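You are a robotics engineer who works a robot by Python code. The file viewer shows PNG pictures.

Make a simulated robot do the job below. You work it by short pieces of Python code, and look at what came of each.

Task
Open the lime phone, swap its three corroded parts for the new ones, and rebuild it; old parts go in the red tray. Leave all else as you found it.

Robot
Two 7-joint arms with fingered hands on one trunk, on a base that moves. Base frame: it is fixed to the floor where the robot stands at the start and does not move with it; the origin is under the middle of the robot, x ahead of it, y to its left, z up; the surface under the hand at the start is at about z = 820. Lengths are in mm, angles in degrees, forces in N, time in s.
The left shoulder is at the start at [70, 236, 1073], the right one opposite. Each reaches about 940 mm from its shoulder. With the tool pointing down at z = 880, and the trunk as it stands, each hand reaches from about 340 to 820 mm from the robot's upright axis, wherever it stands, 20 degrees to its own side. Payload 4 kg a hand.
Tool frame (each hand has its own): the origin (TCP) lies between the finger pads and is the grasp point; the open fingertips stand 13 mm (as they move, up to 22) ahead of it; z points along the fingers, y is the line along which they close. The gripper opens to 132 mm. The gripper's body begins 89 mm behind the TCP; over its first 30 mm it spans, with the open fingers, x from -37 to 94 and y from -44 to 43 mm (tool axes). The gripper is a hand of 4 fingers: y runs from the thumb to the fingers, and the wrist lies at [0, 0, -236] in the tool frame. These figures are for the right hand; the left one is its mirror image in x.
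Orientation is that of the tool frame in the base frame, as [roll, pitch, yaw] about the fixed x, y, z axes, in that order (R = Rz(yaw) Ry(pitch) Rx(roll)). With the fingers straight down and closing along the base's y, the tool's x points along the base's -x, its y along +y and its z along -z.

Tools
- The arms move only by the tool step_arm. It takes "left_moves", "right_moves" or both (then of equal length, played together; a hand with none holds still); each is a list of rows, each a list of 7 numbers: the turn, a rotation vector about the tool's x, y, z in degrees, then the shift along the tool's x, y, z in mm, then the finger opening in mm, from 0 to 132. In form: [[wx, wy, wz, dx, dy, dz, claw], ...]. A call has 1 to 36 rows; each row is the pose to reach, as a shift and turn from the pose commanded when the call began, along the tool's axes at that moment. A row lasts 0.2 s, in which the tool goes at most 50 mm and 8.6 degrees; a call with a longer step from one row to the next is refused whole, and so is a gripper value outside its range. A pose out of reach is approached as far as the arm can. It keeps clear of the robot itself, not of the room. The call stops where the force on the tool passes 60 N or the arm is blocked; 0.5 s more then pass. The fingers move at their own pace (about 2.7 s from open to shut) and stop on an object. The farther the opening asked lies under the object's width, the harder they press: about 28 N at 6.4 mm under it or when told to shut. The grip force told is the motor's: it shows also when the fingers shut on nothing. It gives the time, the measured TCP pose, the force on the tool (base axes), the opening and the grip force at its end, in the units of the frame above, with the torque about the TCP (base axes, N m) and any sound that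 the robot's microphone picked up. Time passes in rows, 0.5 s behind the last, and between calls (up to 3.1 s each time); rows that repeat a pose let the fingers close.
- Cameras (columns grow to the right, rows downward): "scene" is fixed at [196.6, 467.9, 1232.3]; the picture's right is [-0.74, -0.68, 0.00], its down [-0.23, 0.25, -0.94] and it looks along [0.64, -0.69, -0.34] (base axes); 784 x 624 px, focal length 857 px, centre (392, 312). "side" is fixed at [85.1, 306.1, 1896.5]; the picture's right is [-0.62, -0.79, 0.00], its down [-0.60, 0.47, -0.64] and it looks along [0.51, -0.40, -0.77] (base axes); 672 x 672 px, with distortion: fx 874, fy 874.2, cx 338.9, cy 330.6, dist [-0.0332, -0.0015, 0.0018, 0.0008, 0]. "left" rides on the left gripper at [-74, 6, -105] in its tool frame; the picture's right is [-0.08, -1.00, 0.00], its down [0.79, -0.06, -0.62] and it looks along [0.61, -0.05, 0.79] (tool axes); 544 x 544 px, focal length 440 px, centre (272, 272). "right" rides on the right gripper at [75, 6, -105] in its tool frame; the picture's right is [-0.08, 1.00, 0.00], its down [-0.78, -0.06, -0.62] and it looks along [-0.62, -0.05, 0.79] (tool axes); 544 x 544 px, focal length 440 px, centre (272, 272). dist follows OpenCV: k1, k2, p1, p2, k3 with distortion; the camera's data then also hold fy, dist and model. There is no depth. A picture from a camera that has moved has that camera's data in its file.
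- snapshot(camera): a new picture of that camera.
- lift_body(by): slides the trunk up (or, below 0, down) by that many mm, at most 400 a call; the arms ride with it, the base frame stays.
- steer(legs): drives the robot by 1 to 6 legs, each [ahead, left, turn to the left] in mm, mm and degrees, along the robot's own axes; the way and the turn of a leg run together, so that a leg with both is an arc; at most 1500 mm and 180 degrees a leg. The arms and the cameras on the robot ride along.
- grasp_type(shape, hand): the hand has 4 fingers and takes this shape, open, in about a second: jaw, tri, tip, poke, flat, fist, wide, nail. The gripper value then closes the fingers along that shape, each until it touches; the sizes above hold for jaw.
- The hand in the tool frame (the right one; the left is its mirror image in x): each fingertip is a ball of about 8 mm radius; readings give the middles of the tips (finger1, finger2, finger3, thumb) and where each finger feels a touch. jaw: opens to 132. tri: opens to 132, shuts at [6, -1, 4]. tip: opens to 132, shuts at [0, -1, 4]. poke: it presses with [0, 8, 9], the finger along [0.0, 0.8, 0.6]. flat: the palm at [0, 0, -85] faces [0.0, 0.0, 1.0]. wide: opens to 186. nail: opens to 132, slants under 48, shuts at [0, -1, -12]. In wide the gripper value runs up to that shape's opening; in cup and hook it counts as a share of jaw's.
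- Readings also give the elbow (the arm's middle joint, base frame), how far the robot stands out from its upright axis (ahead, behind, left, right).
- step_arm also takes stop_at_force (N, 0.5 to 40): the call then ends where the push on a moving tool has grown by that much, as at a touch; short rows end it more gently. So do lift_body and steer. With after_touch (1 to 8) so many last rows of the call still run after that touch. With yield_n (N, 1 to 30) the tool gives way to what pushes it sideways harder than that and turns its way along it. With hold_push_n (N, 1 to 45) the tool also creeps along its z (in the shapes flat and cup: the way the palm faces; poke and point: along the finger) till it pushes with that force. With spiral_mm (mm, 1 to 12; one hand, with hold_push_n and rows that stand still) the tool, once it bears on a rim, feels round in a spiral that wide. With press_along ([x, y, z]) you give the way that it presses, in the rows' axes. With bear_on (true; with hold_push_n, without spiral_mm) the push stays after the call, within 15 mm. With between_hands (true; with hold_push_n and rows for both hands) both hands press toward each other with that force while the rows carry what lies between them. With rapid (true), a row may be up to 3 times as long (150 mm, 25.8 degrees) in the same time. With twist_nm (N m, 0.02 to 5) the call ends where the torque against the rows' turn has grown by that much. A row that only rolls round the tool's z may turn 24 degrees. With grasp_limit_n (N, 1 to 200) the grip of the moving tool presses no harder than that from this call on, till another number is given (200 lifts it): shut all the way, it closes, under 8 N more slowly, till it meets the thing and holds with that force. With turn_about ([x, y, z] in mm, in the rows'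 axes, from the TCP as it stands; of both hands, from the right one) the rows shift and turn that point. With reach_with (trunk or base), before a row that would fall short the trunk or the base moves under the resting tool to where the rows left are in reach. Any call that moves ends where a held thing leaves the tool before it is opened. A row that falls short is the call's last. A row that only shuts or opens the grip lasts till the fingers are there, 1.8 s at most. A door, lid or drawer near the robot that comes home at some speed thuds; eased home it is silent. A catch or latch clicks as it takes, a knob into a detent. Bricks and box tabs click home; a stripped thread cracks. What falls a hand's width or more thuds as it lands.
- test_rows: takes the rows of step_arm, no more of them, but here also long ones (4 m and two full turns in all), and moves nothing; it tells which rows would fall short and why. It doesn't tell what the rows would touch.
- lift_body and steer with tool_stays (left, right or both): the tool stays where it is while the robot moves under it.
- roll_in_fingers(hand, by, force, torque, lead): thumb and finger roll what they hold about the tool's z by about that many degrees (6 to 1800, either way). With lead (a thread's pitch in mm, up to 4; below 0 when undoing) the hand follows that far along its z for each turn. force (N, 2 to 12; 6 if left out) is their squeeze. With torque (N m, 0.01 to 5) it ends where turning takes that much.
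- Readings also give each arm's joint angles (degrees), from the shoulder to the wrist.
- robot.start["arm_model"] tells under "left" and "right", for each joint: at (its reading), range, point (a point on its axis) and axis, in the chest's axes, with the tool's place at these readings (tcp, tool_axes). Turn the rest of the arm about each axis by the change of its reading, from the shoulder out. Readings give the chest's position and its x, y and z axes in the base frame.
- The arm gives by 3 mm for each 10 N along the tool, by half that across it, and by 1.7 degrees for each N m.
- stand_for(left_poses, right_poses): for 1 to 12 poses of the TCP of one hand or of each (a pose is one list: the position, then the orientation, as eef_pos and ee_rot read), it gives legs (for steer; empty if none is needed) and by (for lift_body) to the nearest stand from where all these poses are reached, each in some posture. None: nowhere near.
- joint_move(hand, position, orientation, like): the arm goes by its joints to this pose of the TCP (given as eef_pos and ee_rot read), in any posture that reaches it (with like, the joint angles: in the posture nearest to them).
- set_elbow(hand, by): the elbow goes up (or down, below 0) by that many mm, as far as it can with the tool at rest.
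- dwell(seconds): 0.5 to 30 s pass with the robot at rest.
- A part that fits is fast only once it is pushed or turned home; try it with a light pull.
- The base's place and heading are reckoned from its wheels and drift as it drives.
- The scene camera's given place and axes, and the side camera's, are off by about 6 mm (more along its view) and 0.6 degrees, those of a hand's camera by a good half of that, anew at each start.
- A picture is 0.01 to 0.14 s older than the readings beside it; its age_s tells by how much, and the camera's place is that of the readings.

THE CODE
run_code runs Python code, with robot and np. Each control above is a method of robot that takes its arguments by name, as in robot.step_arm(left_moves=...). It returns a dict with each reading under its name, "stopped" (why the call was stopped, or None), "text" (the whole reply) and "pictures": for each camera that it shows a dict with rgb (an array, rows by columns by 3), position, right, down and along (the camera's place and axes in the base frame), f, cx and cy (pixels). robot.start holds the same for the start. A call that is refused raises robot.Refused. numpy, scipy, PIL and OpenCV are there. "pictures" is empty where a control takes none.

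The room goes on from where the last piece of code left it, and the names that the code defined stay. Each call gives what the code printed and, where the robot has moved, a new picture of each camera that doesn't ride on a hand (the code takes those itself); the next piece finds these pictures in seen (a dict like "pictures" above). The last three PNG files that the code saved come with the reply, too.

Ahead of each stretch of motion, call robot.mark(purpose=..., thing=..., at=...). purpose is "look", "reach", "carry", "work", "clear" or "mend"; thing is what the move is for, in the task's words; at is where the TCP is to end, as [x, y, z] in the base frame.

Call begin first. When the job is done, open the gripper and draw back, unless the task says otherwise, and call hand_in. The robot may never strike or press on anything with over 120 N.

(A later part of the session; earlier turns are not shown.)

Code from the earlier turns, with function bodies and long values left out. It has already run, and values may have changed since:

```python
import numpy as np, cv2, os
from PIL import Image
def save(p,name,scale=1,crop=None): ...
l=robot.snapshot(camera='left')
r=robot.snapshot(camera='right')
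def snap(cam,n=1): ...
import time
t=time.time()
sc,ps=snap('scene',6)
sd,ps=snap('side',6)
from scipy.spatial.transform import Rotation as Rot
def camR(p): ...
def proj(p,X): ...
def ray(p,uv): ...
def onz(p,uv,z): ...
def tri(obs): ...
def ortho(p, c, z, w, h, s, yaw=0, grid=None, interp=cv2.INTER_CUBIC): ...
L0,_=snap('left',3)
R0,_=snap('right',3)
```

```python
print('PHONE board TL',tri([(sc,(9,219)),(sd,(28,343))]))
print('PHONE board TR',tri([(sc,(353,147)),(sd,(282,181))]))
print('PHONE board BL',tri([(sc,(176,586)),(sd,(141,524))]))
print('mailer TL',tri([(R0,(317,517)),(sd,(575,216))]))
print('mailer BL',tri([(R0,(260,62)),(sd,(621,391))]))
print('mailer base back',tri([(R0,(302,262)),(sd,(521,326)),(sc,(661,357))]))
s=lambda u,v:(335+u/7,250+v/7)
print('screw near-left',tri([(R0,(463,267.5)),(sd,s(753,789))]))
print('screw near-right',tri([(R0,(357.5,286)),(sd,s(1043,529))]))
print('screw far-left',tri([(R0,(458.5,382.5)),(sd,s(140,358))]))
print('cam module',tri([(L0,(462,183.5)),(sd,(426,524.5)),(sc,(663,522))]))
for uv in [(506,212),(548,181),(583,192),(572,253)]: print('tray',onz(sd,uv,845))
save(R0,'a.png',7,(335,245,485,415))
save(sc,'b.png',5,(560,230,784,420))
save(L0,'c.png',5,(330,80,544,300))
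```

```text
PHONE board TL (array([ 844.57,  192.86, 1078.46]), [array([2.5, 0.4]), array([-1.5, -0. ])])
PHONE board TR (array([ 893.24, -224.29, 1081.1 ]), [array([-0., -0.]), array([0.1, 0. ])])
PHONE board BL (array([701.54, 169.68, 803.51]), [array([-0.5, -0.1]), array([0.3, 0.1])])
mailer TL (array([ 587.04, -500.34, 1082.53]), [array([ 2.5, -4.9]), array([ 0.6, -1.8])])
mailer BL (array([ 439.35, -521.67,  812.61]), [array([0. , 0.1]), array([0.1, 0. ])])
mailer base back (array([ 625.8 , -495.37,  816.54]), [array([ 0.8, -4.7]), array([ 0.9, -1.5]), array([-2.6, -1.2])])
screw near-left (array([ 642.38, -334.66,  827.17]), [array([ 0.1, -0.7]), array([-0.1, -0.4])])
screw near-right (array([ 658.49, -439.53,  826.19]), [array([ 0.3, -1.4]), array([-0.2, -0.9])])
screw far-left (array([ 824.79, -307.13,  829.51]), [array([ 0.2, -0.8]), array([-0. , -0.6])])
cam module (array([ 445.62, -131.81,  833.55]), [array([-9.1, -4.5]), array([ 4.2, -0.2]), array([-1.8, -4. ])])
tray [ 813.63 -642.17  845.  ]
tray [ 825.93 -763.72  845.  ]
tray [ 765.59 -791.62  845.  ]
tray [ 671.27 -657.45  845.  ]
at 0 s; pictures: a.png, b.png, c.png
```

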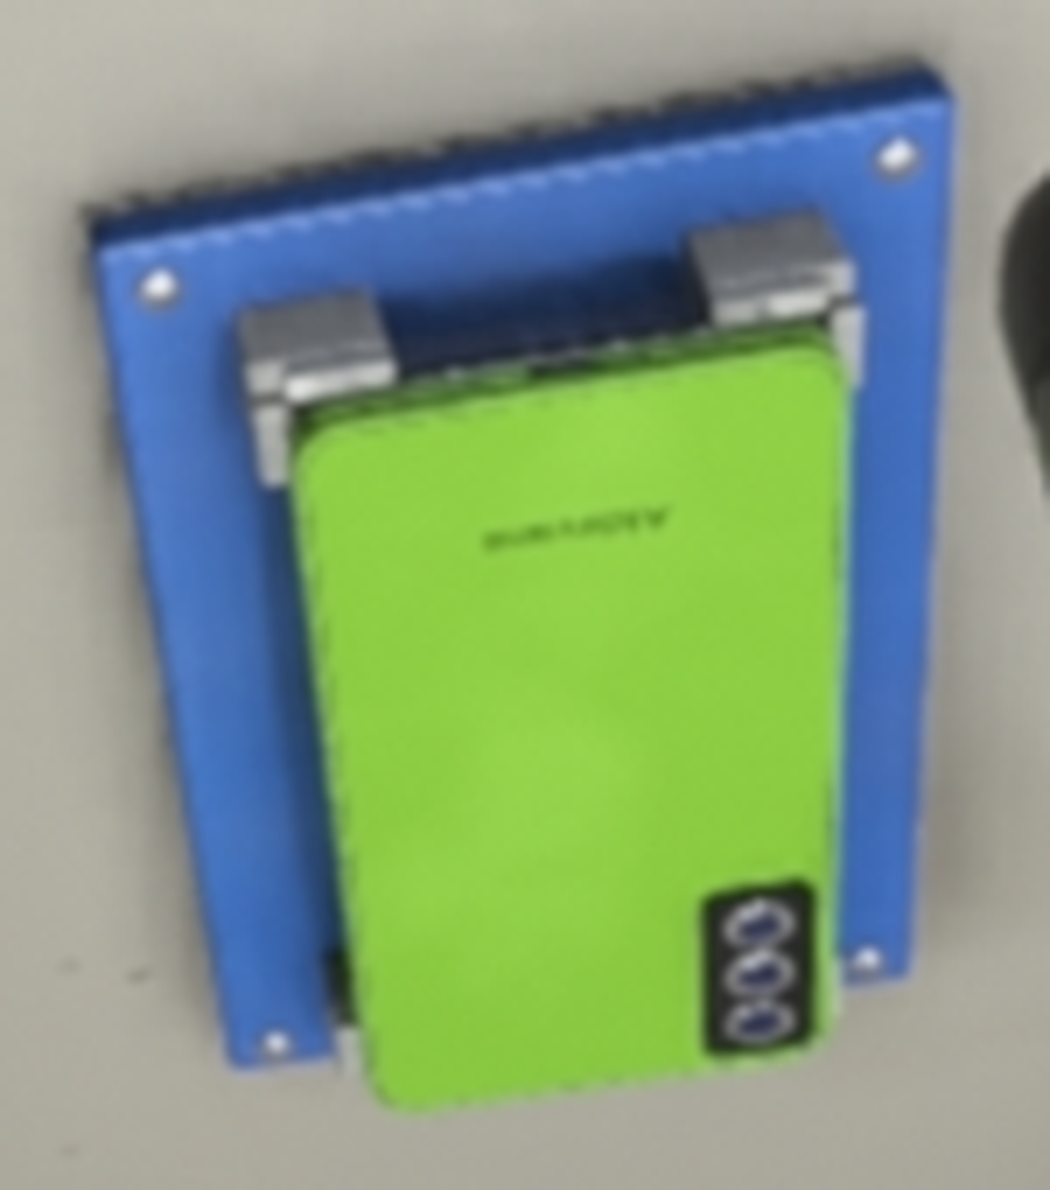

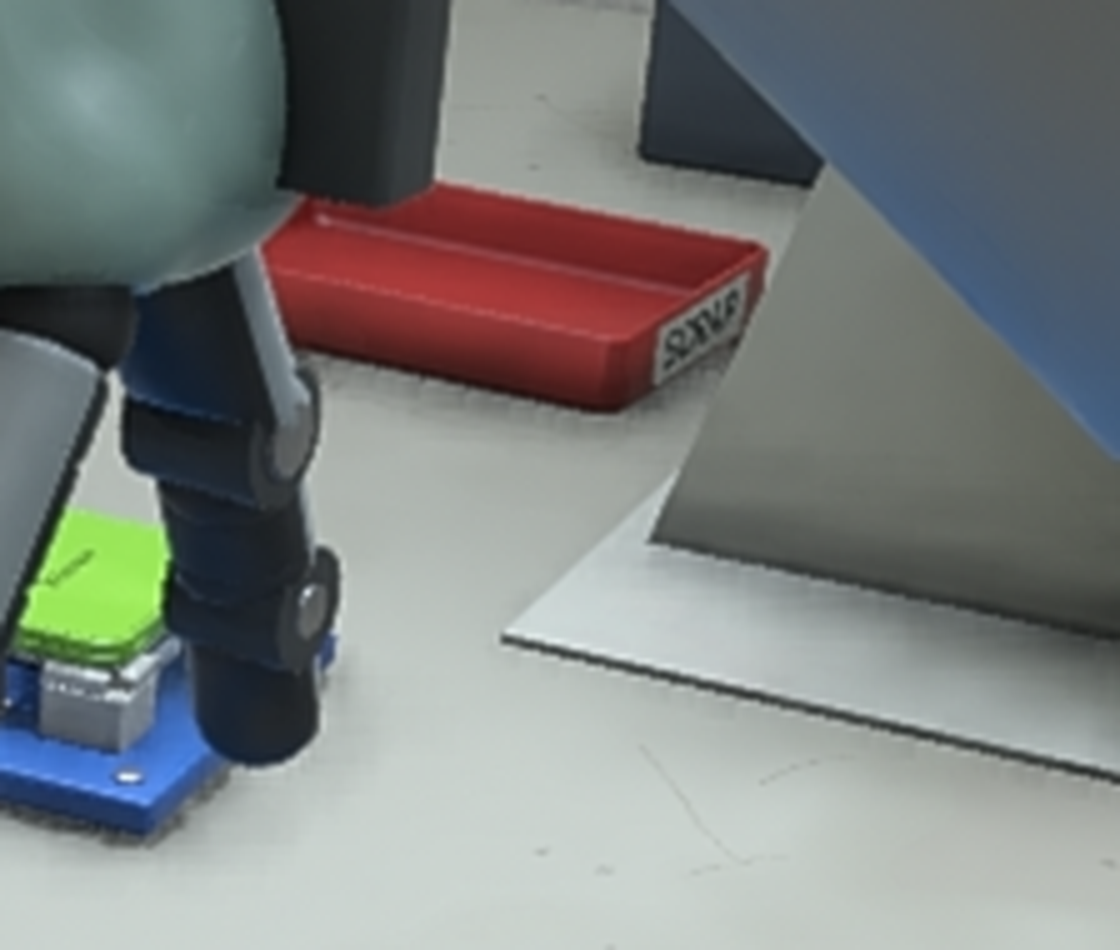

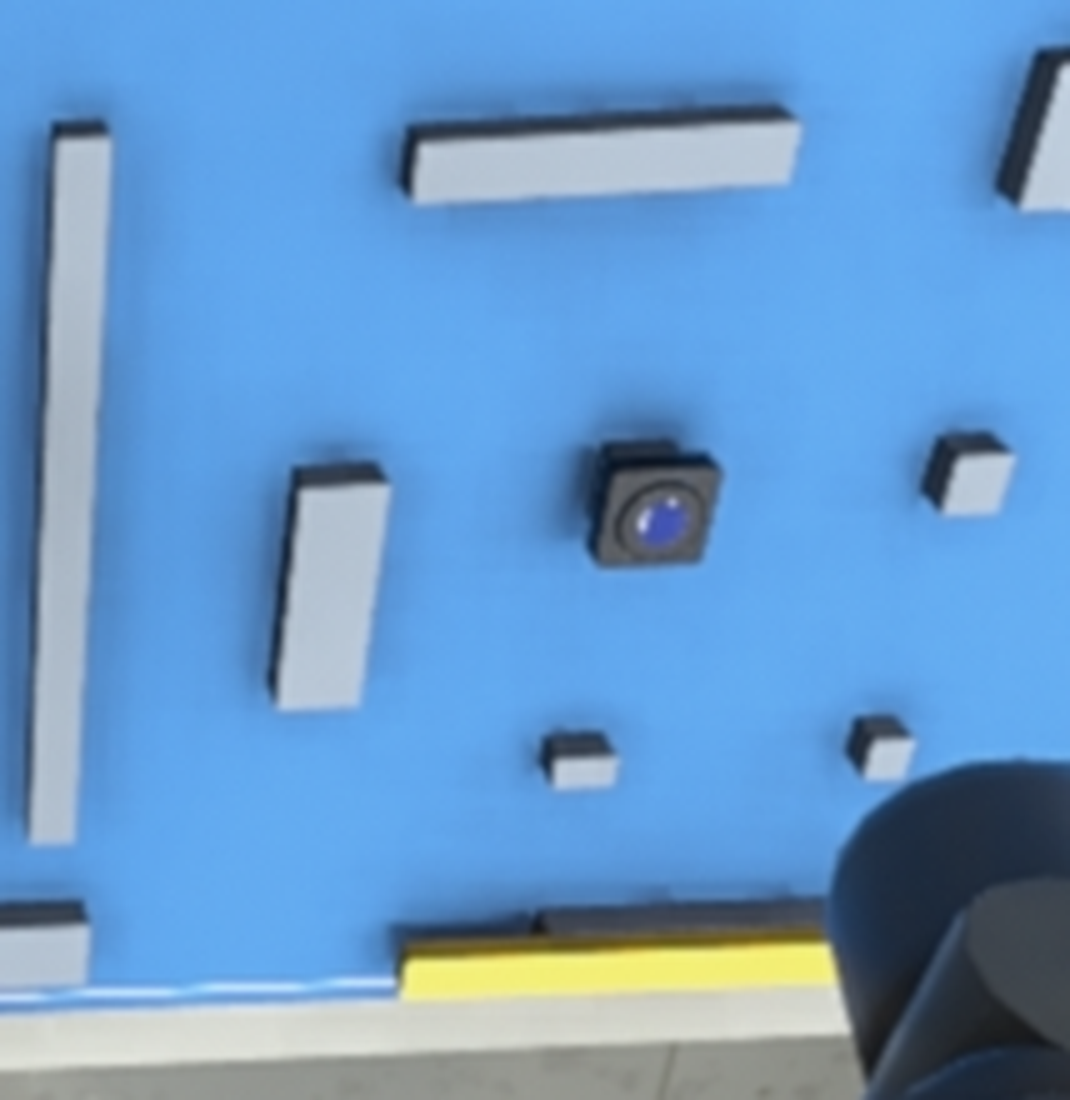

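```python
from scipy.optimize import least_squares
AM=robot.start['arm_model']
def fk(h,q,chest=(np.zeros(3),np.eye(3))):
    m=AM[h]; R=np.eye(3); t=np.zeros(3); pts=[]
    for i in range(7):
        p=np.array(m['point'][i]); a=np.array(m['axis'][i]); a=a/np.linalg.norm(a)
        pts.append(R@p+t)
        Ri=cv2.Rodrigues(a*np.radians(q[i]-m['at'][i]))[0]
        t=t+R@(p-Ri@p); R=R@Ri
    pos=R@np.array(m['tcp'])+t; Rt=R@np.array(m['tool_axes']).T
    c,C=chest
    return c+C@pos, C@Rt, c+np.array(pts)@C.T
def Rz(a): return Rot.from_euler('z',a,degrees=True).as_matrix()
DOWN=np.array([[-1,0,0],[0,1,0],[0,0,-1.]])
def Rd(yaw): return Rz(yaw)@DOWN
def ik(h,pos,R,chest,q0,w=0.02):
    rg=np.array(AM[h]['range']); q0=np.clip(q0,rg[:,0]+2.01,rg[:,1]-2.01)
    def f(q):
        p,Rt,_=fk(h,q,chest)
        return np.r_[p-pos,300*cv2.Rodrigues(Rt@R.T)[0].ravel(),w*(q-q0)]
    s=least_squares(f,q0,bounds=(rg[:,0]+2,rg[:,1]-2),max_nfev=60)
    return s.x,np.linalg.norm(s.fun[:6])
BOARDS={'phone':np.array([[845,193,1081],[893,-224,1081],[741,-245,818],[693,172,818]]),
        'mail':np.array([[587,-500,1083],[640,-915,1083],[490,-935,816],[439,-521,816]])}
def bpts(B):
    u,v=np.meshgrid(np.linspace(0,1,45),np.linspace(0,1,32)); u=u.reshape(-1,1);v=v.reshape(-1,1)
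    return B[0]*(1-u)*(1-v)+B[1]*u*(1-v)+B[2]*u*v+B[3]*(1-u)*v
from scipy.spatial import cKDTree
OB=cKDTree(np.vstack([bpts(B) for B in BOARDS.values()]))
def armpts(h,q,chest):
    p,R,P=fk(h,q,chest)
    segs=[(P[1],P[3],60),(P[3],P[4],55),(P[4],P[5],50),(P[5],p-R[:,2]*100,45)]
    return np.vstack([np.c_[np.linspace(a,b,10),np.full(10,r)] for a,b,r in segs])
def clear(h,q,chest):
    A=armpts(h,q,chest); return (OB.query(A[:,:3])[0]-A[:,3]).min()
q0={h:np.array(AM[h]['at']) for h in AM}
tg={'phoneFar':(795,-365,860),'phoneNear':(675,-383,860),'tray':(755,-715,860),'batt':(405,30,835),'sub':(475,135,835),'cam':(450,-130,835),'rest1':(600,-185,835),'rest2':(590,-70,835),'flex':(440,-25,835)}
for base in [(0,0,0),(20,-150,0),(30,-250,7),(50,-330,7)]:
    ch=(np.array([base[0],base[1],1072.]),Rz(base[2]))
    print('base',base)
    for h in ['left','right']:
        out=[]
        for k,v in tg.items():
            q,e=ik(h,np.array(v,float),Rd(8),ch,q0[h])
            out.append('%s e%.0f c%.0f j7 %.0f'%(k,e,clear(h,q,ch),q[6]))
        print(' ',h,' | '.join(out))
```

```text
base (0, 0, 0)
  left phoneFar e230 c84 j7 -86 | phoneNear e189 c153 j7 -91 | tray e444 c157 j7 -102 | batt e0 c279 j7 -71 | sub e0 c205 j7 -92 | cam e0 c255 j7 -77 | rest1 e44 c145 j7 -97 | rest2 e0 c126 j7 -103 | flex e0 c253 j7 -75
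  right phoneFar e114 c79 j7 22 | phoneNear e29 c73 j7 16 | tray e121 c-26 j7 43 | batt e112 c227 j7 91 | sub e198 c226 j7 86 | cam e11 c226 j7 76 | rest1 e40 c157 j7 50 | rest2 e95 c182 j7 63 | flex e79 c227 j7 84
base (20, -150, 0)
  left phoneFar e137 c54 j7 -80 | phoneNear e93 c137 j7 -89 | tray e330 c69 j7 -98 | batt e0 c279 j7 -83 | sub e0 c205 j7 -110 | cam e0 c255 j7 -75 | rest1 e0 c129 j7 -106 | rest2 e0 c126 j7 -104 | flex e0 c253 j7 -81
  right phoneFar e130 c36 j7 37 | phoneNear e50 c42 j7 38 | tray e78 c-8 j7 11 | batt e221 c190 j7 96 | sub e309 c180 j7 91 | cam e108 c181 j7 87 | rest1 e112 c132 j7 67 | rest2 e182 c148 j7 75 | flex e183 c184 j7 91
base (30, -250, 7)
  left phoneFar e119 c57 j7 -85 | phoneNear e68 c133 j7 -98 | tray e295 c40 j7 -100 | batt e0 c279 j7 -101 | sub e0 c205 j7 -128 | cam e0 c255 j7 -85 | rest1 e0 c129 j7 -107 | rest2 e0 c126 j7 -113 | flex e0 c253 j7 -97
  right phoneFar e114 c33 j7 45 | phoneNear e40 c48 j7 50 | tray e30 c17 j7 7 | batt e262 c142 j7 102 | sub e347 c128 j7 97 | cam e143 c136 j7 96 | rest1 e128 c90 j7 77 | rest2 e206 c100 j7 83 | flex e220 c137 j7 98
base (50, -330, 7)
  left phoneFar e74 c70 j7 -99 | phoneNear e21 c80 j7 -98 | tray e236 c-8 j7 -98 | batt e0 c279 j7 -116 | sub e0 c205 j7 -141 | cam e0 c255 j7 -91 | rest1 e0 c129 j7 -111 | rest2 e0 c126 j7 -121 | flex e0 c253 j7 -108
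  right phoneFar e139 c31 j7 54 | phoneNear e72 c8 j7 61 | tray e14 c31 j7 11 | batt e326 c123 j7 104 | sub e412 c103 j7 99 | cam e201 c116 j7 99 | rest1 e178 c59 j7 82 | rest2 e261 c69 j7 87 | flex e282 c115 j7 100
at 0 s; pictures: none, as the robot has not moved
```

```python
rng=np.random.default_rng(0)
def ikall(h,pos,R,ch,n=12):
    rg=np.array(AM[h]['range']); out=[]
    for i in range(n):
        q,e=ik(h,np.array(pos,float),R,ch,rng.uniform(rg[:,0],rg[:,1]),w=0.002)
        out.append((e,q))
    out.sort(key=lambda a:a[0]); return out
ch=(np.array([0,0,1072.]),np.eye(3))
for e,q in ikall('right',(675,-383,860),Rd(8),ch): print(round(e),q.round(),fk('right',q,ch)[2][3].round(),round(clear('right',q,ch)))
P=lambda v,y=8:list(v)+[180,0,180+y]
for kw in [dict(right_poses=[P(tg['phoneFar']),P(tg['phoneNear'])]),dict(left_poses=[P(tg['phoneFar']),P(tg['phoneNear'])]),
   dict(left_poses=[P(tg[k]) for k in ['phoneFar','phoneNear','batt','sub','cam','rest1']]),
   dict(left_poses=[P(tg[k]) for k in ['phoneFar','phoneNear','batt','sub','cam','rest1']],right_poses=[P(tg[k]) for k in ['phoneFar','phoneNear','tray']]),
   dict(right_poses=[P(tg[k]) for k in ['phoneFar','phoneNear','tray']])]:
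    print(robot.stand_for(**kw)['text'])
```

```text
0 [ 110.   23. -134.   40.  -82.   39.    5.] [ 383. -347. 1168.] 97
14 [  87.   19.   23.    4.  -82. -113.  -36.] [ 391. -361. 1088.] 16
29 [-64. 145.  52.  62. -76.  28.  16.] [ 343. -413. 1188.] 73
29 [-64. 145.  52.  62. -76.  28.  16.] [ 343. -413. 1188.] 73
31 [  89.    8.  -13.    4.   65. -105. -170.] [ 412. -274. 1096.] 120
32 [  84.   10.  -20.   12.   66. -113. -170.] [ 412. -282. 1068.] 120
73 [  89.   25. -145.    4.   82.  113.  142.] [ 388. -366. 1044.] -14
73 [ 90.   2. 145.   4. -82. 113.  -5.] [ 413. -266. 1051.] 112
73 [ 90.   2. 145.   4. -82. 113.  -5.] [ 413. -266. 1051.] 112
236 [  96.   20. -145.   16.   82.  113. -170.] [ 400. -336. 1083.] 58
236 [  96.   20. -145.   16.   82.  113. -170.] [ 400. -336. 1083.] 58
447 [ 168.  145. -145.  134.   72. -113.  170.] [  36. -448.  799.] 125
legs: [[150.0, -150.0, 0.0]]
by: 0.0
legs: [[150.0, -225.0, 0.0], [0.0, 0.0, -30.0]]
by: 0.0
legs: [[150.0, -525.0, 0.0]]
by: 0.0
legs: [[150.0, -525.0, 0.0], [0.0, 0.0, 15.0]]
by: 200.0
legs: [[150.0, -225.0, 0.0], [0.0, 0.0, 15.0]]
by: 0.0
at 0 s; pictures: scene, side
```

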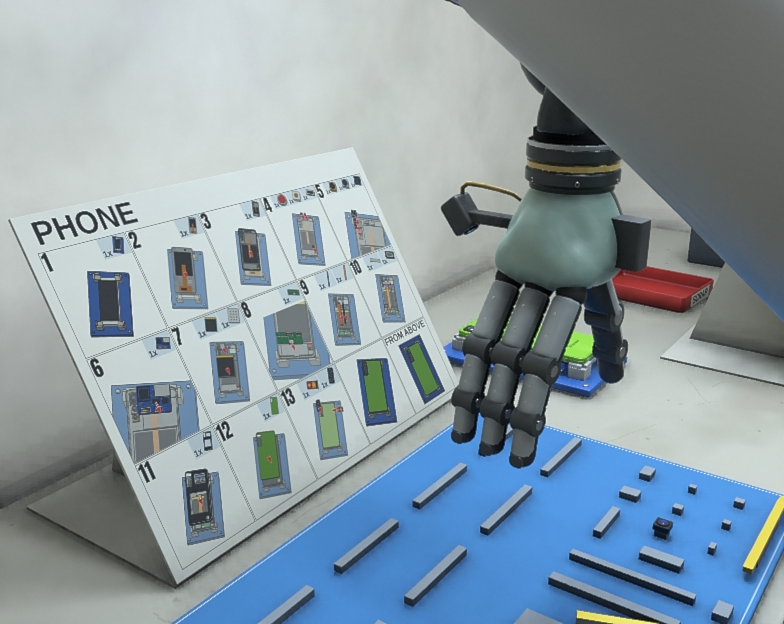

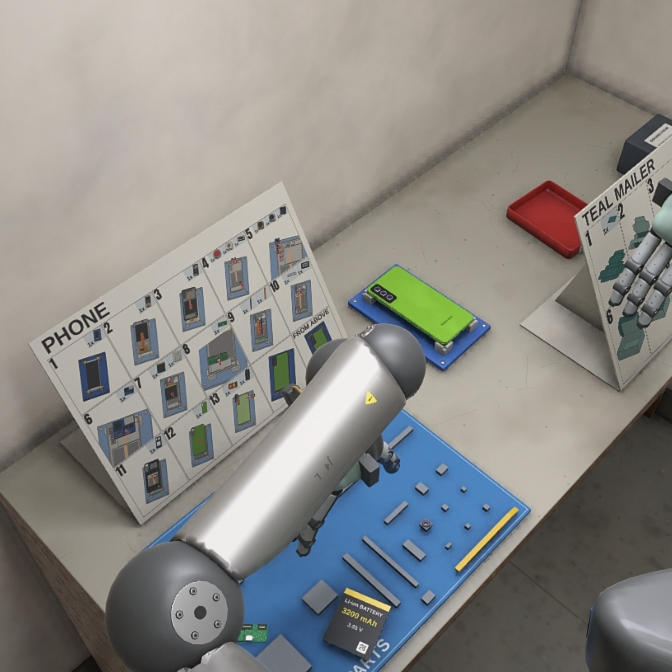

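```python
def gam(im,g=0.5): return (255*(im/255.)**g).astype(np.uint8)
save(gam(sd['rgb'],.6),'a.png',4,(400,330,672,672))
save(gam(L0['rgb'],.7),'b.png',2.5,(0,260,544,544))
save(gam(R0['rgb'],.5),'c.png',2.5,(0,0,544,200))
for z in (815,760,700,400,0): print(z,onz(sd,(655,408),z),onz(sd,(672,425),z))
for uv in [(220,300),(280,297),(200,301),(303,296),(190,508),(316,512)]: print(uv,[ (L0['position']+ray(L0,uv)*(x-L0['position'][0])/ray(L0,uv)[0]).round() for x in (100,0,-100)])
```

```text
815 [ 385.88 -535.78  815.  ] [ 350.36 -531.25  815.  ]
760 [ 401.17 -578.6   760.  ] [ 363.85 -573.83  760.  ]
700 [ 417.86 -625.3   700.  ] [ 378.57 -620.29  700.  ]
400 [ 501.29 -858.83  400.  ] [ 452.15 -852.56  400.  ]
0 [  612.54 -1170.21     0.  ] [  550.26 -1162.26     0.  ]
(220, 300) [array([100.,  35., 574.]), array([  0.,  45., 463.]), array([-100.,   55.,  352.])]
(280, 297) [array([100., -59., 559.]), array([  0., -69., 445.]), array([-100.,  -79.,  330.])]
(200, 301) [array([100.,  65., 579.]), array([  0.,  81., 469.]), array([-100.,   98.,  359.])]
(303, 296) [array([100., -96., 553.]), array([   0., -114.,  438.]), array([-100., -133.,  322.])]
(190, 508) [array([100.,  35., 884.]), array([  0.,  46., 840.]), array([-100.,   56.,  797.])]
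(316, 512) [array([100., -91., 883.]), array([   0., -108.,  840.]), array([-100., -125.,  796.])]
at 0 s; pictures: a.png, b.png, c.png
```

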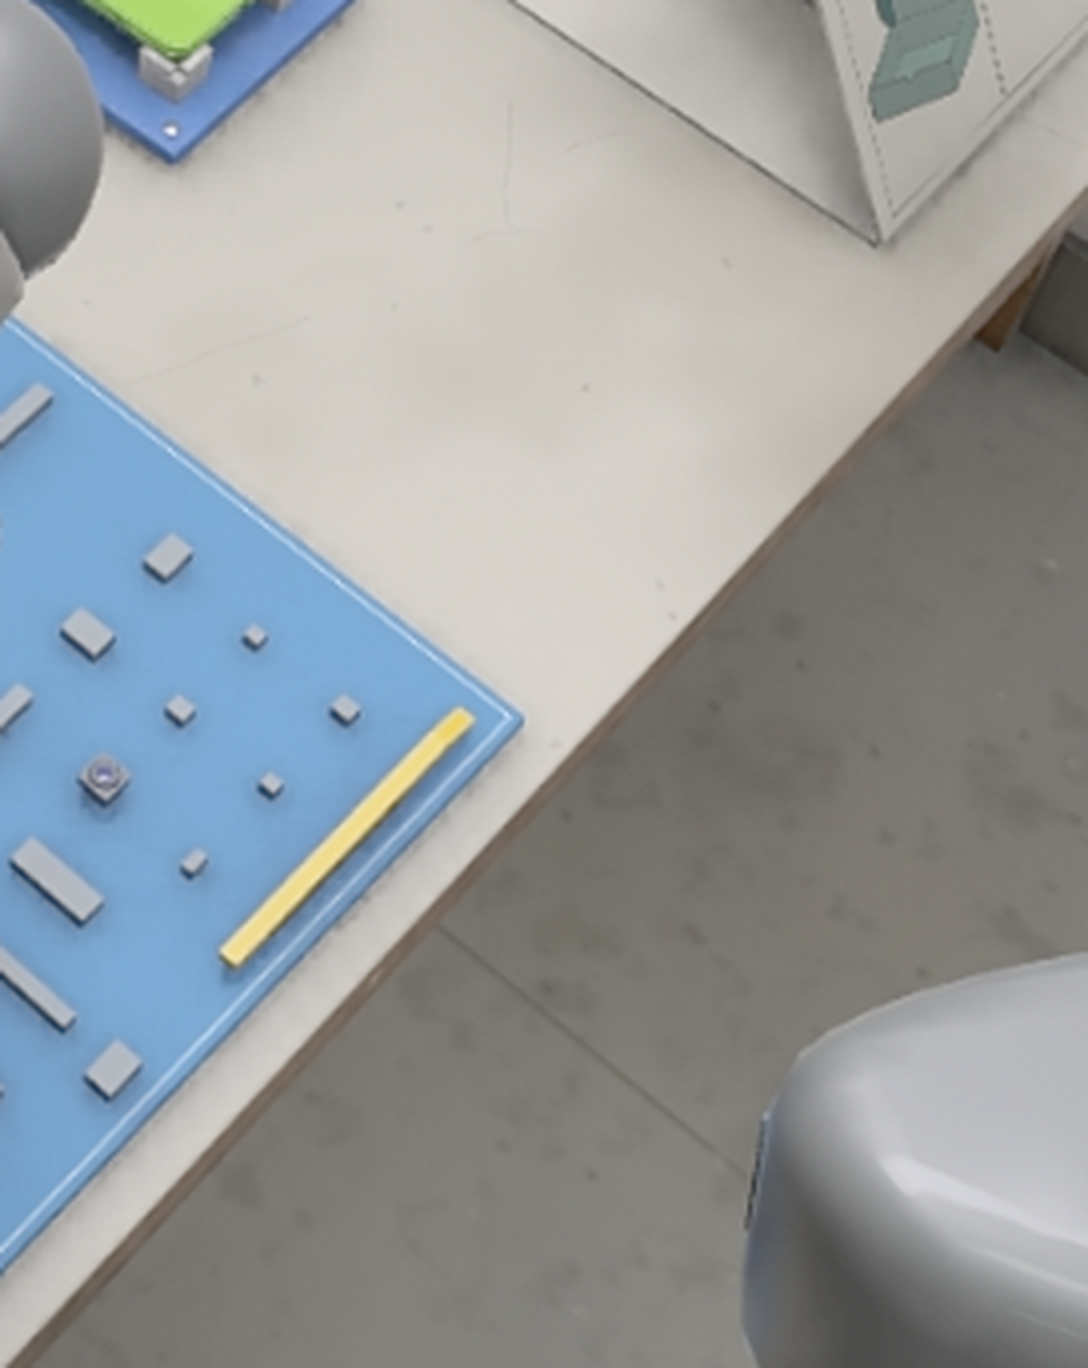

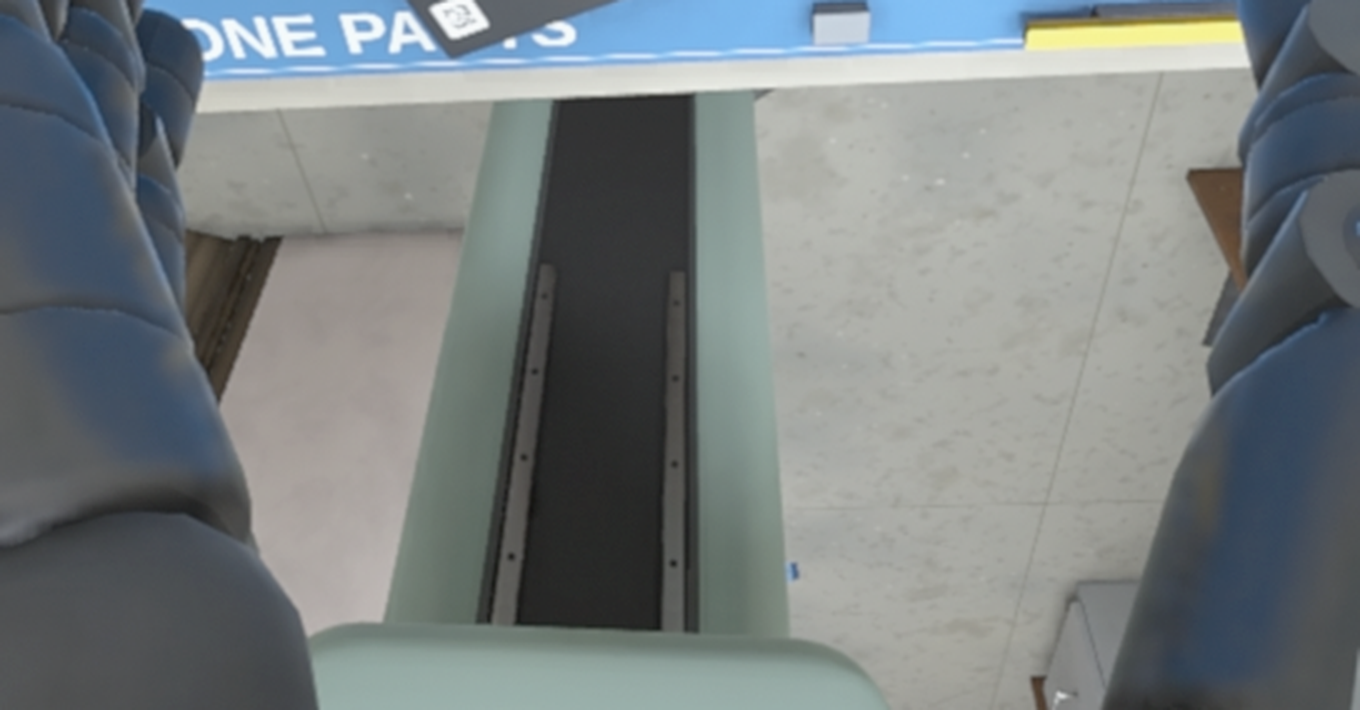

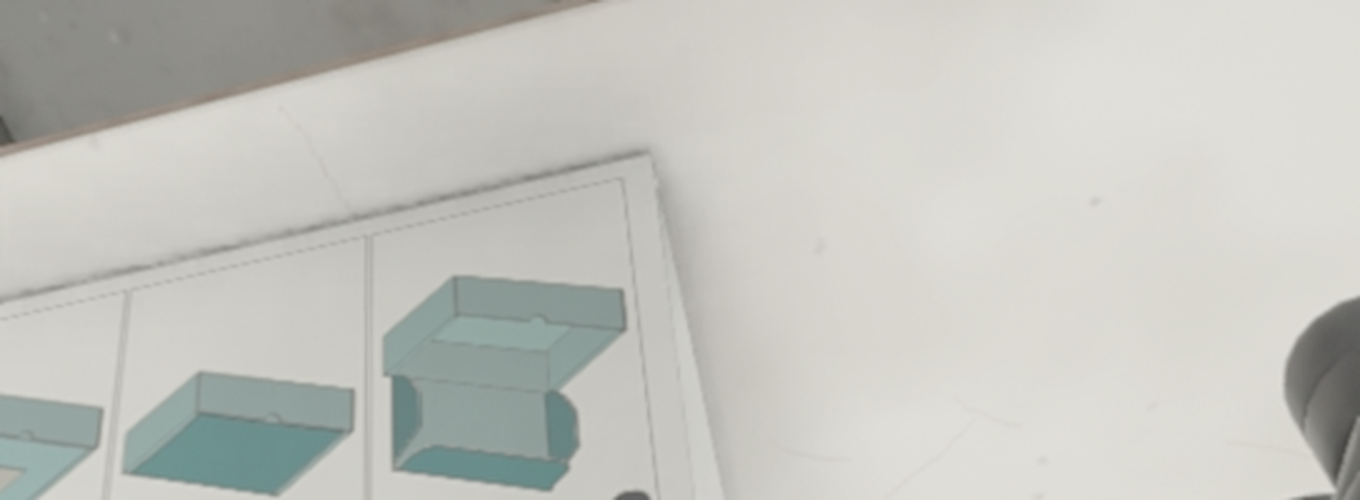

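```python
qA=np.array([120,15,-110,80,-80,38,0.])
def best(h,pos,R,ch):
    rg=np.array(AM[h]['range'])
    def f(q):
        p,Rt,P=fk(h,q,ch)
        return np.r_[p-pos,300*cv2.Rodrigues(Rt@R.T)[0].ravel(),0.01*(q-qA)[:6],0.1*(q[4]+80)]
    q=qA.copy(); q[6]=-60 if h=='left' else 40
    s=least_squares(f,q,bounds=(rg[:,0]+1,rg[:,1]-1),max_nfev=50)
    return s.x,np.linalg.norm(s.fun[:6])
tg['phoneHigh']=(735,-375,980); tg['trayHigh']=(755,-715,960)
for h,bases in [('right',[(140,-100,7,1072),(140,-100,7,1170),(140,-100,20,1120),(150,-170,20,1120),(150,-170,30,1120),(130,0,7,1120)]),('left',[(190,-600,7,1072),(190,-600,7,1170),(190,-550,-5,1120),(190,-600,-10,1120)])]:
  for b in bases:
    ch=(np.array([b[0],b[1],b[3]*1.]),Rz(b[2])); out=[]
    for k,v in tg.items():
        q,e=best(h,np.array(v,float),Rd(8),ch)
        out.append('%s e%.0f c%.0f q4 %.0f'%(k,e,clear(h,q,ch),q[3]))
    print(h,b,' | '.join(out))
```

```text
right (140, -100, 7, 1072) phoneFar e0 c63 q4 71 | phoneNear e0 c57 q4 106 | tray e13 c13 q4 30 | batt e0 c233 q4 118 | sub e0 c205 q4 86 | cam e0 c91 q4 141 | rest1 e0 c62 q4 119 | rest2 e0 c118 q4 108 | flex e0 c180 q4 125 | phoneHigh e0 c149 q4 84 | trayHigh e56 c77 q4 44
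right (140, -100, 7, 1170) phoneFar e0 c76 q4 70 | phoneNear e0 c62 q4 105 | tray e0 c23 q4 17 | batt e0 c250 q4 116 | sub e0 c205 q4 84 | cam e0 c112 q4 137 | rest1 e0 c68 q4 116 | rest2 e0 c126 q4 105 | flex e0 c199 q4 122 | phoneHigh e0 c149 q4 90 | trayHigh e13 c86 q4 30
right (140, -100, 20, 1120) phoneFar e0 c58 q4 86 | phoneNear e4 c52 q4 115 | tray e8 c29 q4 34 | batt e0 c244 q4 127 | sub e0 c205 q4 98 | cam e29 c124 q4 143 | rest1 e0 c57 q4 130 | rest2 e0 c126 q4 120 | flex e0 c208 q4 135 | phoneHigh e24 c134 q4 99 | trayHigh e76 c63 q4 31
right (150, -170, 20, 1120) phoneFar e0 c65 q4 91 | phoneNear e0 c54 q4 120 | tray e27 c29 q4 56 | batt e0 c219 q4 113 | sub e0 c205 q4 81 | cam e0 c122 q4 141 | rest1 e0 c54 q4 126 | rest2 e0 c119 q4 111 | flex e0 c184 q4 122 | phoneHigh e0 c149 q4 104 | trayHigh e92 c67 q4 48
right (150, -170, 30, 1120) phoneFar e0 c62 q4 99 | phoneNear e46 c40 q4 122 | tray e0 c48 q4 68 | batt e0 c223 q4 121 | sub e0 c205 q4 92 | cam e23 c144 q4 143 | rest1 e0 c57 q4 134 | rest2 e0 c126 q4 121 | flex e0 c196 q4 130 | phoneHigh e70 c91 q4 109 | trayHigh e135 c17 q4 18
right (130, 0, 7, 1120) phoneFar e0 c87 q4 62 | phoneNear e0 c74 q4 97 | tray e53 c4 q4 17 | batt e0 c261 q4 135 | sub e0 c205 q4 107 | cam e23 c94 q4 143 | rest1 e0 c100 q4 121 | rest2 e0 c126 q4 117 | flex e0 c191 q4 139 | phoneHigh e0 c149 q4 78 | trayHigh e68 c51 q4 19
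left (190, -600, 7, 1072) phoneFar e0 c87 q4 70 | phoneNear e0 c93 q4 105 | tray e21 c35 q4 53 | batt e141 c149 q4 91 | sub e101 c134 q4 80 | cam e69 c203 q4 131 | rest1 e0 c129 q4 114 | rest2 e0 c126 q4 101 | flex e114 c144 q4 103 | phoneHigh e0 c149 q4 83 | trayHigh e28 c82 q4 62
left (190, -600, 7, 1170) phoneFar e0 c87 q4 68 | phoneNear e0 c97 q4 104 | tray e19 c53 q4 46 | batt e0 c279 q4 110 | sub e73 c187 q4 86 | cam e24 c234 q4 129 | rest1 e0 c129 q4 112 | rest2 e0 c126 q4 99 | flex e0 c253 q4 115 | phoneHigh e0 c149 q4 89 | trayHigh e21 c84 q4 53
left (190, -550, -5, 1120) phoneFar e0 c87 q4 86 | phoneNear e0 c97 q4 116 | tray e0 c50 q4 47 | batt e0 c279 q4 122 | sub e0 c205 q4 98 | cam e106 c193 q4 143 | rest1 e0 c129 q4 127 | rest2 e50 c79 q4 108 | flex e0 c253 q4 130 | phoneHigh e0 c149 q4 99 | trayHigh e1 c94 q4 50
left (190, -600, -10, 1120) phoneFar e0 c87 q4 92 | phoneNear e0 c97 q4 122 | tray e0 c63 q4 69 | batt e0 c241 q4 115 | sub e0 c205 q4 88 | cam e0 c241 q4 139 | rest1 e59 c80 q4 118 | rest2 e0 c126 q4 110 | flex e0 c241 q4 120 | phoneHigh e0 c149 q4 105 | trayHigh e0 c95 q4 68
at 0 s; pictures: none, as the robot has not moved
```

```python
tg2={'phoneFar':(800,-350,855),'phoneNear':(670,-383,855),'phoneHigh':(735,-375,960),'batt':(405,30,835),'sub':(475,135,835),'cam':(450,-130,835),'camH':(450,-130,920),'rest1':(600,-185,835),'lens':(435,-95,835),'stick':(385,-185,835)}
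def tiltR(yaw,az,t):  # fingers lean toward azimuth az by t
    a=np.radians(az); ax=np.array([np.sin(a),-np.cos(a),0]); return Rot.from_rotvec(ax*np.radians(t)).as_matrix()@Rd(yaw)
for b in [(140,-100,0),(140,-150,0),(140,-150,7),(150,-200,7),(150,-200,15),(120,-150,7),(170,-130,7)]:
  for z in (1170,1260):
    ch=(np.array([b[0],b[1],z*1.]),Rz(b[2])); out=[]
    for k,v in tg2.items():
        q,e=best('right',np.array(v,float),Rd(8),ch)
        if e>1 or q[3]>138 or q[3]<45: out.append('%s e%.0f q4 %.0f'%(k,e,q[3]))
    for v,t in [((750,-690,875),0),((750,-690,960),0),((760,-690,875),10),((760,-690,960),10)]:
        q,e=best('right',np.array(v,float),tiltR(8,-30,t),ch); out.append('T e%.0f c%.0f q4 %.0f'%(e,clear('right',q,ch),q[3]))
    print(b,z,' | '.join(out))
```

```text
(140, -100, 0) 1170 sub e21 q4 82 | stick e21 q4 143 | T e0 c35 q4 18 | T e9 c86 q4 27 | T e0 c50 q4 47 | T e0 c84 q4 49
(140, -100, 0) 1260 sub e22 q4 74 | stick e0 q4 139 | T e0 c51 q4 13 | T e0 c93 q4 17 | T e0 c56 q4 39 | T e0 c84 q4 47
(140, -150, 0) 1170 sub e56 q4 80 | stick e0 q4 142 | T e0 c62 q4 43 | T e0 c93 q4 43 | T e0 c52 q4 60 | T e0 c84 q4 61
(140, -150, 0) 1260 sub e55 q4 72 | T e0 c74 q4 31 | T e0 c93 q4 42 | T e0 c55 q4 53 | T e0 c84 q4 59
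(140, -150, 7) 1170 sub e24 q4 76 | stick e14 q4 143 | T e0 c66 q4 54 | T e0 c93 q4 52 | T e0 c53 q4 68 | T e0 c84 q4 68
(140, -150, 7) 1260 sub e25 q4 68 | T e0 c76 q4 45 | T e0 c93 q4 54 | T e0 c56 q4 62 | T e0 c84 q4 67
(150, -200, 7) 1170 batt e5 q4 94 | sub e60 q4 75 | stick e0 q4 140 | T e0 c68 q4 68 | T e0 c93 q4 67 | T e0 c54 q4 79 | T e0 c84 q4 79
(150, -200, 7) 1260 batt e5 q4 87 | sub e60 q4 67 | T e0 c76 q4 62 | T e0 c93 q4 68 | T e0 c57 q4 74 | T e0 c84 q4 79
(150, -200, 15) 1170 sub e23 q4 70 | stick e8 q4 143 | T e0 c65 q4 74 | T e29 c108 q4 71 | T e0 c52 q4 85 | T e15 c95 q4 82
(150, -200, 15) 1260 sub e25 q4 62 | T e0 c78 q4 69 | T e0 c93 q4 73 | T e0 c63 q4 81 | T e0 c84 q4 85
(120, -150, 7) 1170 sub e23 q4 73 | stick e4 q4 143 | T e0 c62 q4 43 | T e0 c93 q4 44 | T e0 c53 q4 61 | T e0 c84 q4 61
(120, -150, 7) 1260 sub e24 q4 65 | T e0 c75 q4 33 | T e0 c93 q4 43 | T e0 c56 q4 54 | T e0 c84 q4 60
(170, -130, 7) 1170 sub e15 q4 83 | camH e0 q4 140 | stick e39 q4 143 | T e0 c66 q4 60 | T e0 c93 q4 59 | T e0 c52 q4 73 | T e0 c84 q4 73
(170, -130, 7) 1260 sub e16 q4 75 | stick e0 q4 143 | T e0 c77 q4 53 | T e0 c93 q4 60 | T e0 c57 q4 67 | T e0 c84 q4 72
at 0 s; pictures: none, as the robot has not moved
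```

```python
for b in [(150,-120,10),(150,-120,14),(150,-140,14),(150,-140,18),(150,-160,18),(130,-130,14)]:
  for z in (1200,1270):
    ch=(np.array([b[0],b[1],z*1.]),Rz(b[2])); out=[]
    for k,v in tg2.items():
        q,e=best('right',np.array(v,float),Rd(8),ch)
        if e>1 or q[3]>138 or q[3]<45 or k=='sub': out.append('%s e%.0f q2 %.0f q4 %.0f'%(k,e,q[1],q[3]))
    for v,t in [((750,-690,875),0),((750,-690,930),0)]:
        q,e=best('right',np.array(v,float),tiltR(8,-30,t),ch); out.append('T e%.0f c%.0f q4 %.0f'%(e,clear('right',q,ch),q[3]))
    print(b,z,' | '.join(out))
print(onz(L0,(28,108),828),onz(sd,(256,632),828))
```

```text
(150, -120, 10) 1200 sub e0 q2 -21 q4 80 | camH e0 q2 20 q4 141 | stick e33 q2 18 q4 143 | T e0 c69 q4 51 | T e0 c93 q4 52
(150, -120, 10) 1270 sub e0 q2 -21 q4 74 | stick e0 q2 19 q4 142 | T e0 c78 q4 43 | T e0 c93 q4 49
(150, -120, 14) 1200 sub e0 q2 -16 q4 84 | cam e0 q2 22 q4 139 | camH e5 q2 23 q4 143 | stick e44 q2 20 q4 143 | T e0 c70 q4 54 | T e0 c93 q4 55
(150, -120, 14) 1270 sub e0 q2 -16 q4 78 | camH e0 q2 22 q4 140 | stick e6 q2 22 q4 143 | T e0 c79 q4 48 | T e0 c93 q4 54
(150, -140, 14) 1200 sub e0 q2 -19 q4 79 | camH e0 q2 20 q4 141 | stick e33 q2 16 q4 143 | T e0 c73 q4 61 | T e0 c93 q4 61
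(150, -140, 14) 1270 sub e0 q2 -20 q4 72 | stick e0 q2 17 q4 142 | T e0 c78 q4 54 | T e0 c93 q4 59
(150, -140, 18) 1200 sub e0 q2 -15 q4 83 | cam e0 q2 22 q4 139 | camH e5 q2 24 q4 143 | stick e43 q2 18 q4 143 | T e0 c66 q4 61 | T e12 c101 q4 60
(150, -140, 18) 1270 sub e0 q2 -15 q4 76 | camH e0 q2 22 q4 140 | stick e5 q2 21 q4 143 | T e0 c80 q4 57 | T e0 c93 q4 61
(150, -160, 18) 1200 sub e0 q2 -18 q4 77 | camH e0 q2 21 q4 141 | stick e31 q2 15 q4 143 | T e0 c67 q4 66 | T e13 c102 q4 65
(150, -160, 18) 1270 sub e0 q2 -18 q4 70 | stick e0 q2 16 q4 142 | T e0 c80 q4 62 | T e0 c93 q4 66
(130, -130, 14) 1200 sub e0 q2 -17 q4 79 | camH e0 q2 24 q4 140 | stick e30 q2 22 q4 143 | T e0 c69 q4 49 | T e0 c93 q4 51
(130, -130, 14) 1270 sub e0 q2 -17 q4 72 | stick e0 q2 23 q4 141 | T e0 c78 q4 41 | T e0 c93 q4 48
[467.64 121.46 828.  ] [470.61 134.77 828.  ]
at 0 s; pictures: none, as the robot has not moved
```

```python
ch=(np.array([3.7,-2.1,1262.]),np.eye(3))
def show(h,qa,qb,ch,n=8):
    for s in np.linspace(0,1,n):
        q=np.array(qa)*(1-s)+np.array(qb)*s; p,R,P=fk(h,q,ch)
        print('  tcp',p.round(),'z',R[:,2].round(2),'elb',P[3].round(),'wr',P[5].round())
for q in [[0,0,0,0,0,0,0],[0,20,0,0,0,0,0],[0,0,0,90,0,0,0],[0,0,30,90,0,0,0],[0,0,0,90,0,40,0],[0,0,0,90,40,0,0]]:
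    p,R,P=fk('left',q,ch); print(q,p.round(),R.T.round(2).tolist(),P[3].round())
save(gam(sd['rgb'],.6),'a.png',4,(0,420,250,672))
for uv in [(0,497),(30,545),(110,660)]: print(onz(sd,uv,815))
```

```text
[0, 0, 0, 0, 0, 0, 0] [ 73. 233. 320.] [[0.0, 1.0, -0.0], [1.0, -0.0, 0.0], [0.0, -0.0, -1.0]] [103. 234. 915.]
[0, 20, 0, 0, 0, 0, 0] [ 73. 556. 376.] [[-0.0, 0.94, 0.34], [1.0, 0.0, 0.0], [0.0, 0.34, -0.94]] [103. 353. 935.]
[0, 0, 0, 90, 0, 0, 0] [698. 234. 885.] [[0.0, 1.0, -0.0], [-0.0, 0.0, 1.0], [1.0, -0.0, 0.0]] [103. 234. 915.]
[0, 0, 30, 90, 0, 0, 0] [614. 548. 884.] [[-0.5, 0.87, -0.0], [-0.0, 0.0, 1.0], [0.87, 0.5, 0.0]] [ 99. 250. 915.]
[0, 0, 0, 90, 0, 40, 0] [ 642.  235. 1037.] [[0.0, 1.0, -0.0], [-0.65, 0.0, 0.76], [0.76, 0.0, 0.65]] [103. 234. 915.]
[0, 0, 0, 90, 40, 0, 0] [624. 437. 885.] [[-0.64, 0.77, -0.0], [-0.0, 0.0, 1.0], [0.77, 0.64, 0.0]] [103. 234. 915.]
[853.68 307.16 815.  ]
[760.24 305.7  815.  ]
[557.   295.16 815.  ]
at 0 s; pictures: a.png
```

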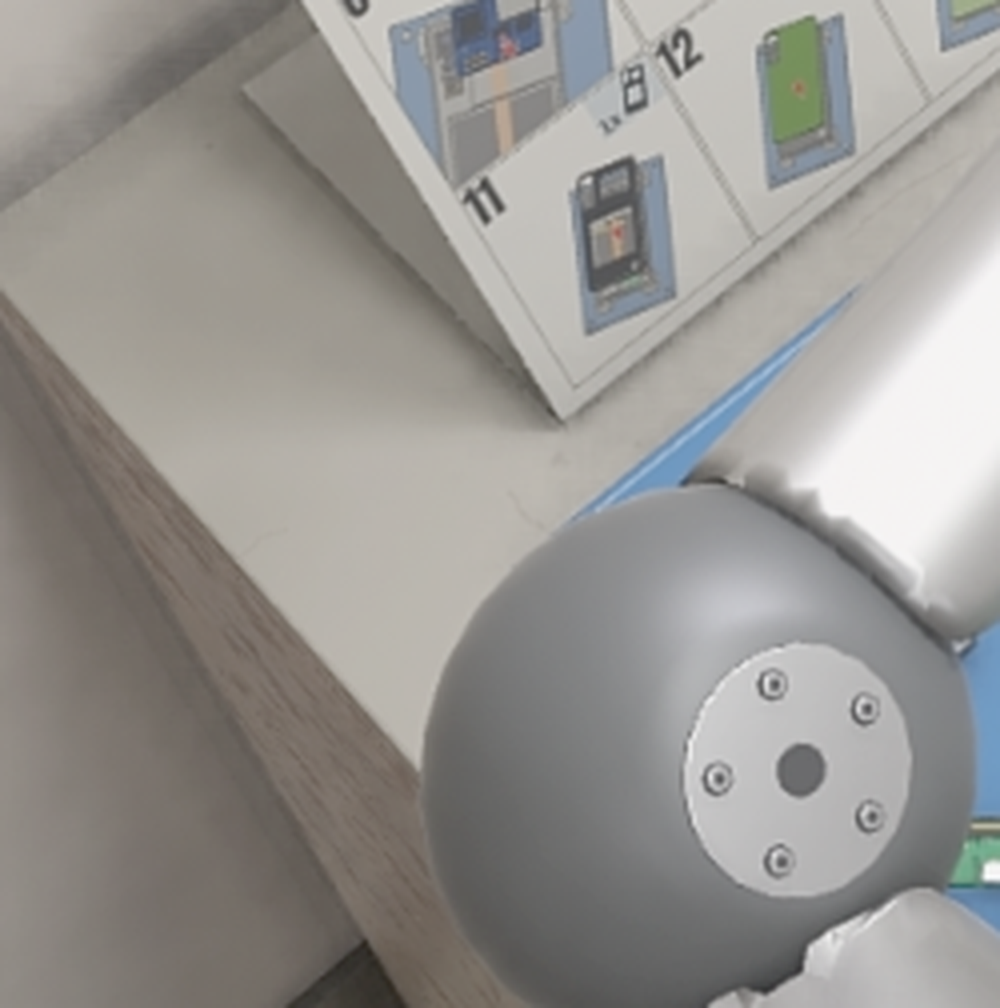

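```python
def eul(R): return Rot.from_matrix(R).as_euler('xyz',degrees=True)
for pos,like in [((100,520,760),[-30,50,0,90,-50,-50,0]),((120,520,850),[60,70,-60,100,-80,20,-60]),((150,520,900),[90,60,-90,110,-80,20,-60])]:
    q,e=ik('left',np.array(pos,float),Rd(120),ch,np.array(like,float)); print(pos,q.round(),e)
    show('left',q0['left'],q,ch)
qr,e=best('right',np.array([480,-300,1200.]),Rd(-10),ch); print(qr.round(),e)
show('right',q0['right'],qr,ch)
```

```text
(100, 520, 760) [-34. 114. -62. 123.   8. -13. -51.] 0.024221870736709988
  tcp [ 482.  -16. 1170.] z [ 0. -0. -1.] elb [ 348.  246. 1473.] wr [ 481.  -15. 1406.]
  tcp [ 489.  -19. 1058.] z [-0.2  -0.35 -0.92] elb [ 393.  337. 1345.] wr [ 535.   63. 1274.]
  tcp [477.   6. 950.] z [-0.22 -0.62 -0.75] elb [ 362.  422. 1220.] wr [ 530.  152. 1128.]
  tcp [441.  71. 843.] z [-0.09 -0.74 -0.66] elb [ 273.  493. 1142.] wr [463. 247. 999.]
  tcp [369. 176. 751.] z [ 0.07 -0.7  -0.71] elb [ 167.  546. 1137.] wr [353. 341. 920.]
  tcp [265. 305. 702.] z [ 0.13 -0.51 -0.85] elb [  94.  577. 1195.] wr [233. 425. 904.]
  tcp [164. 430. 712.] z [ 0.09 -0.24 -0.97] elb [  86.  583. 1283.] wr [142. 487. 940.]
  tcp [100. 520. 760.] z [-0.  0. -1.] elb [ 147.  564. 1350.] wr [100. 520. 996.]
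(120, 520, 850) [  57.  127. -102.  132.  -48.  -10.  -60.] 0.014527462129585254
  tcp [ 482.  -16. 1170.] z [ 0. -0. -1.] elb [ 348.  246. 1473.] wr [ 481.  -15. 1406.]
  tcp [ 516.   58. 1112.] z [-0.05 -0.16 -0.99] elb [ 365.  348. 1411.] wr [ 528.   97. 1345.]
  tcp [ 521.  139. 1037.] z [-0.06 -0.29 -0.96] elb [ 341.  440. 1342.] wr [ 535.  208. 1263.]
  tcp [492. 223. 959.] z [-0.03 -0.37 -0.93] elb [ 278.  514. 1284.] wr [ 500.  310. 1179.]
  tcp [430. 307. 890.] z [ 0.01 -0.38 -0.93] elb [ 188.  563. 1250.] wr [ 427.  396. 1109.]
  tcp [340. 386. 844.] z [ 0.05 -0.32 -0.95] elb [  84.  583. 1252.] wr [ 329.  461. 1068.]
  tcp [233. 458. 828.] z [ 0.05 -0.19 -0.98] elb [ -13.  573. 1289.] wr [ 221.  502. 1060.]
  tcp [120. 520. 850.] z [-0. -0. -1.] elb [ -87.  532. 1355.] wr [ 120.  520. 1086.]
(150, 520, 900) [ 82. 129. -98. 134. -76.  -6. -56.] 0.010057441456469312
  tcp [ 482.  -16. 1170.] z [ 0. -0. -1.] elb [ 348.  246. 1473.] wr [ 481.  -15. 1406.]
  tcp [ 516.   75. 1140.] z [-0.01 -0.12 -0.99] elb [ 354.  350. 1429.] wr [ 518.  103. 1375.]
  tcp [ 523.  171. 1092.] z [-0.   -0.2  -0.98] elb [ 326.  444. 1375.] wr [ 523.  218. 1323.]
  tcp [ 499.  265. 1034.] z [ 0.02 -0.25 -0.97] elb [ 266.  518. 1321.] wr [ 494.  323. 1263.]
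  tcp [444. 352. 978.] z [ 0.05 -0.25 -0.97] elb [ 180.  566. 1279.] wr [ 433.  410. 1207.]
  tcp [363. 426. 932.] z [ 0.06 -0.2  -0.98] elb [  77.  584. 1257.] wr [ 348.  474. 1163.]
  tcp [262. 483. 904.] z [ 0.05 -0.12 -0.99] elb [ -28.  570. 1259.] wr [ 250.  510. 1139.]
  tcp [150. 520. 900.] z [-0. -0. -1.] elb [-122.  525. 1285.] wr [ 150.  520. 1136.]
[ 152.   40. -135.  104.  -82.   42.   59.] 0.004053349795161689
  tcp [ 429. -510. 1270.] z [ 0.01 -0.   -1.  ] elb [ 139. -433. 1542.] wr [ 428. -509. 1506.]
  tcp [ 352. -580. 1225.] z [ 0.16  0.23 -0.96] elb [  43. -507. 1480.] wr [ 315. -633. 1452.]
  tcp [ 340. -562. 1138.] z [ 0.24  0.48 -0.84] elb [  10. -558. 1381.] wr [ 284. -676. 1338.]
  tcp [ 384. -478. 1080.] z [ 0.18  0.68 -0.7 ] elb [  49. -582. 1296.] wr [ 341. -640. 1246.]
  tcp [ 434. -370. 1073.] z [ 0.02  0.75 -0.66] elb [ 131. -579. 1265.] wr [ 430. -549. 1228.]
  tcp [ 462. -286. 1098.] z [-0.13  0.65 -0.75] elb [ 213. -551. 1303.] wr [ 492. -439. 1276.]
  tcp [ 474. -260. 1136.] z [-0.14  0.37 -0.92] elb [ 251. -504. 1394.] wr [ 506. -348. 1353.]
  tcp [ 480. -300. 1200.] z [ 0.  0. -1.] elb [ 220. -442. 1501.] wr [ 480. -300. 1436.]
at 0 s; pictures: none, as the robot has not moved
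```

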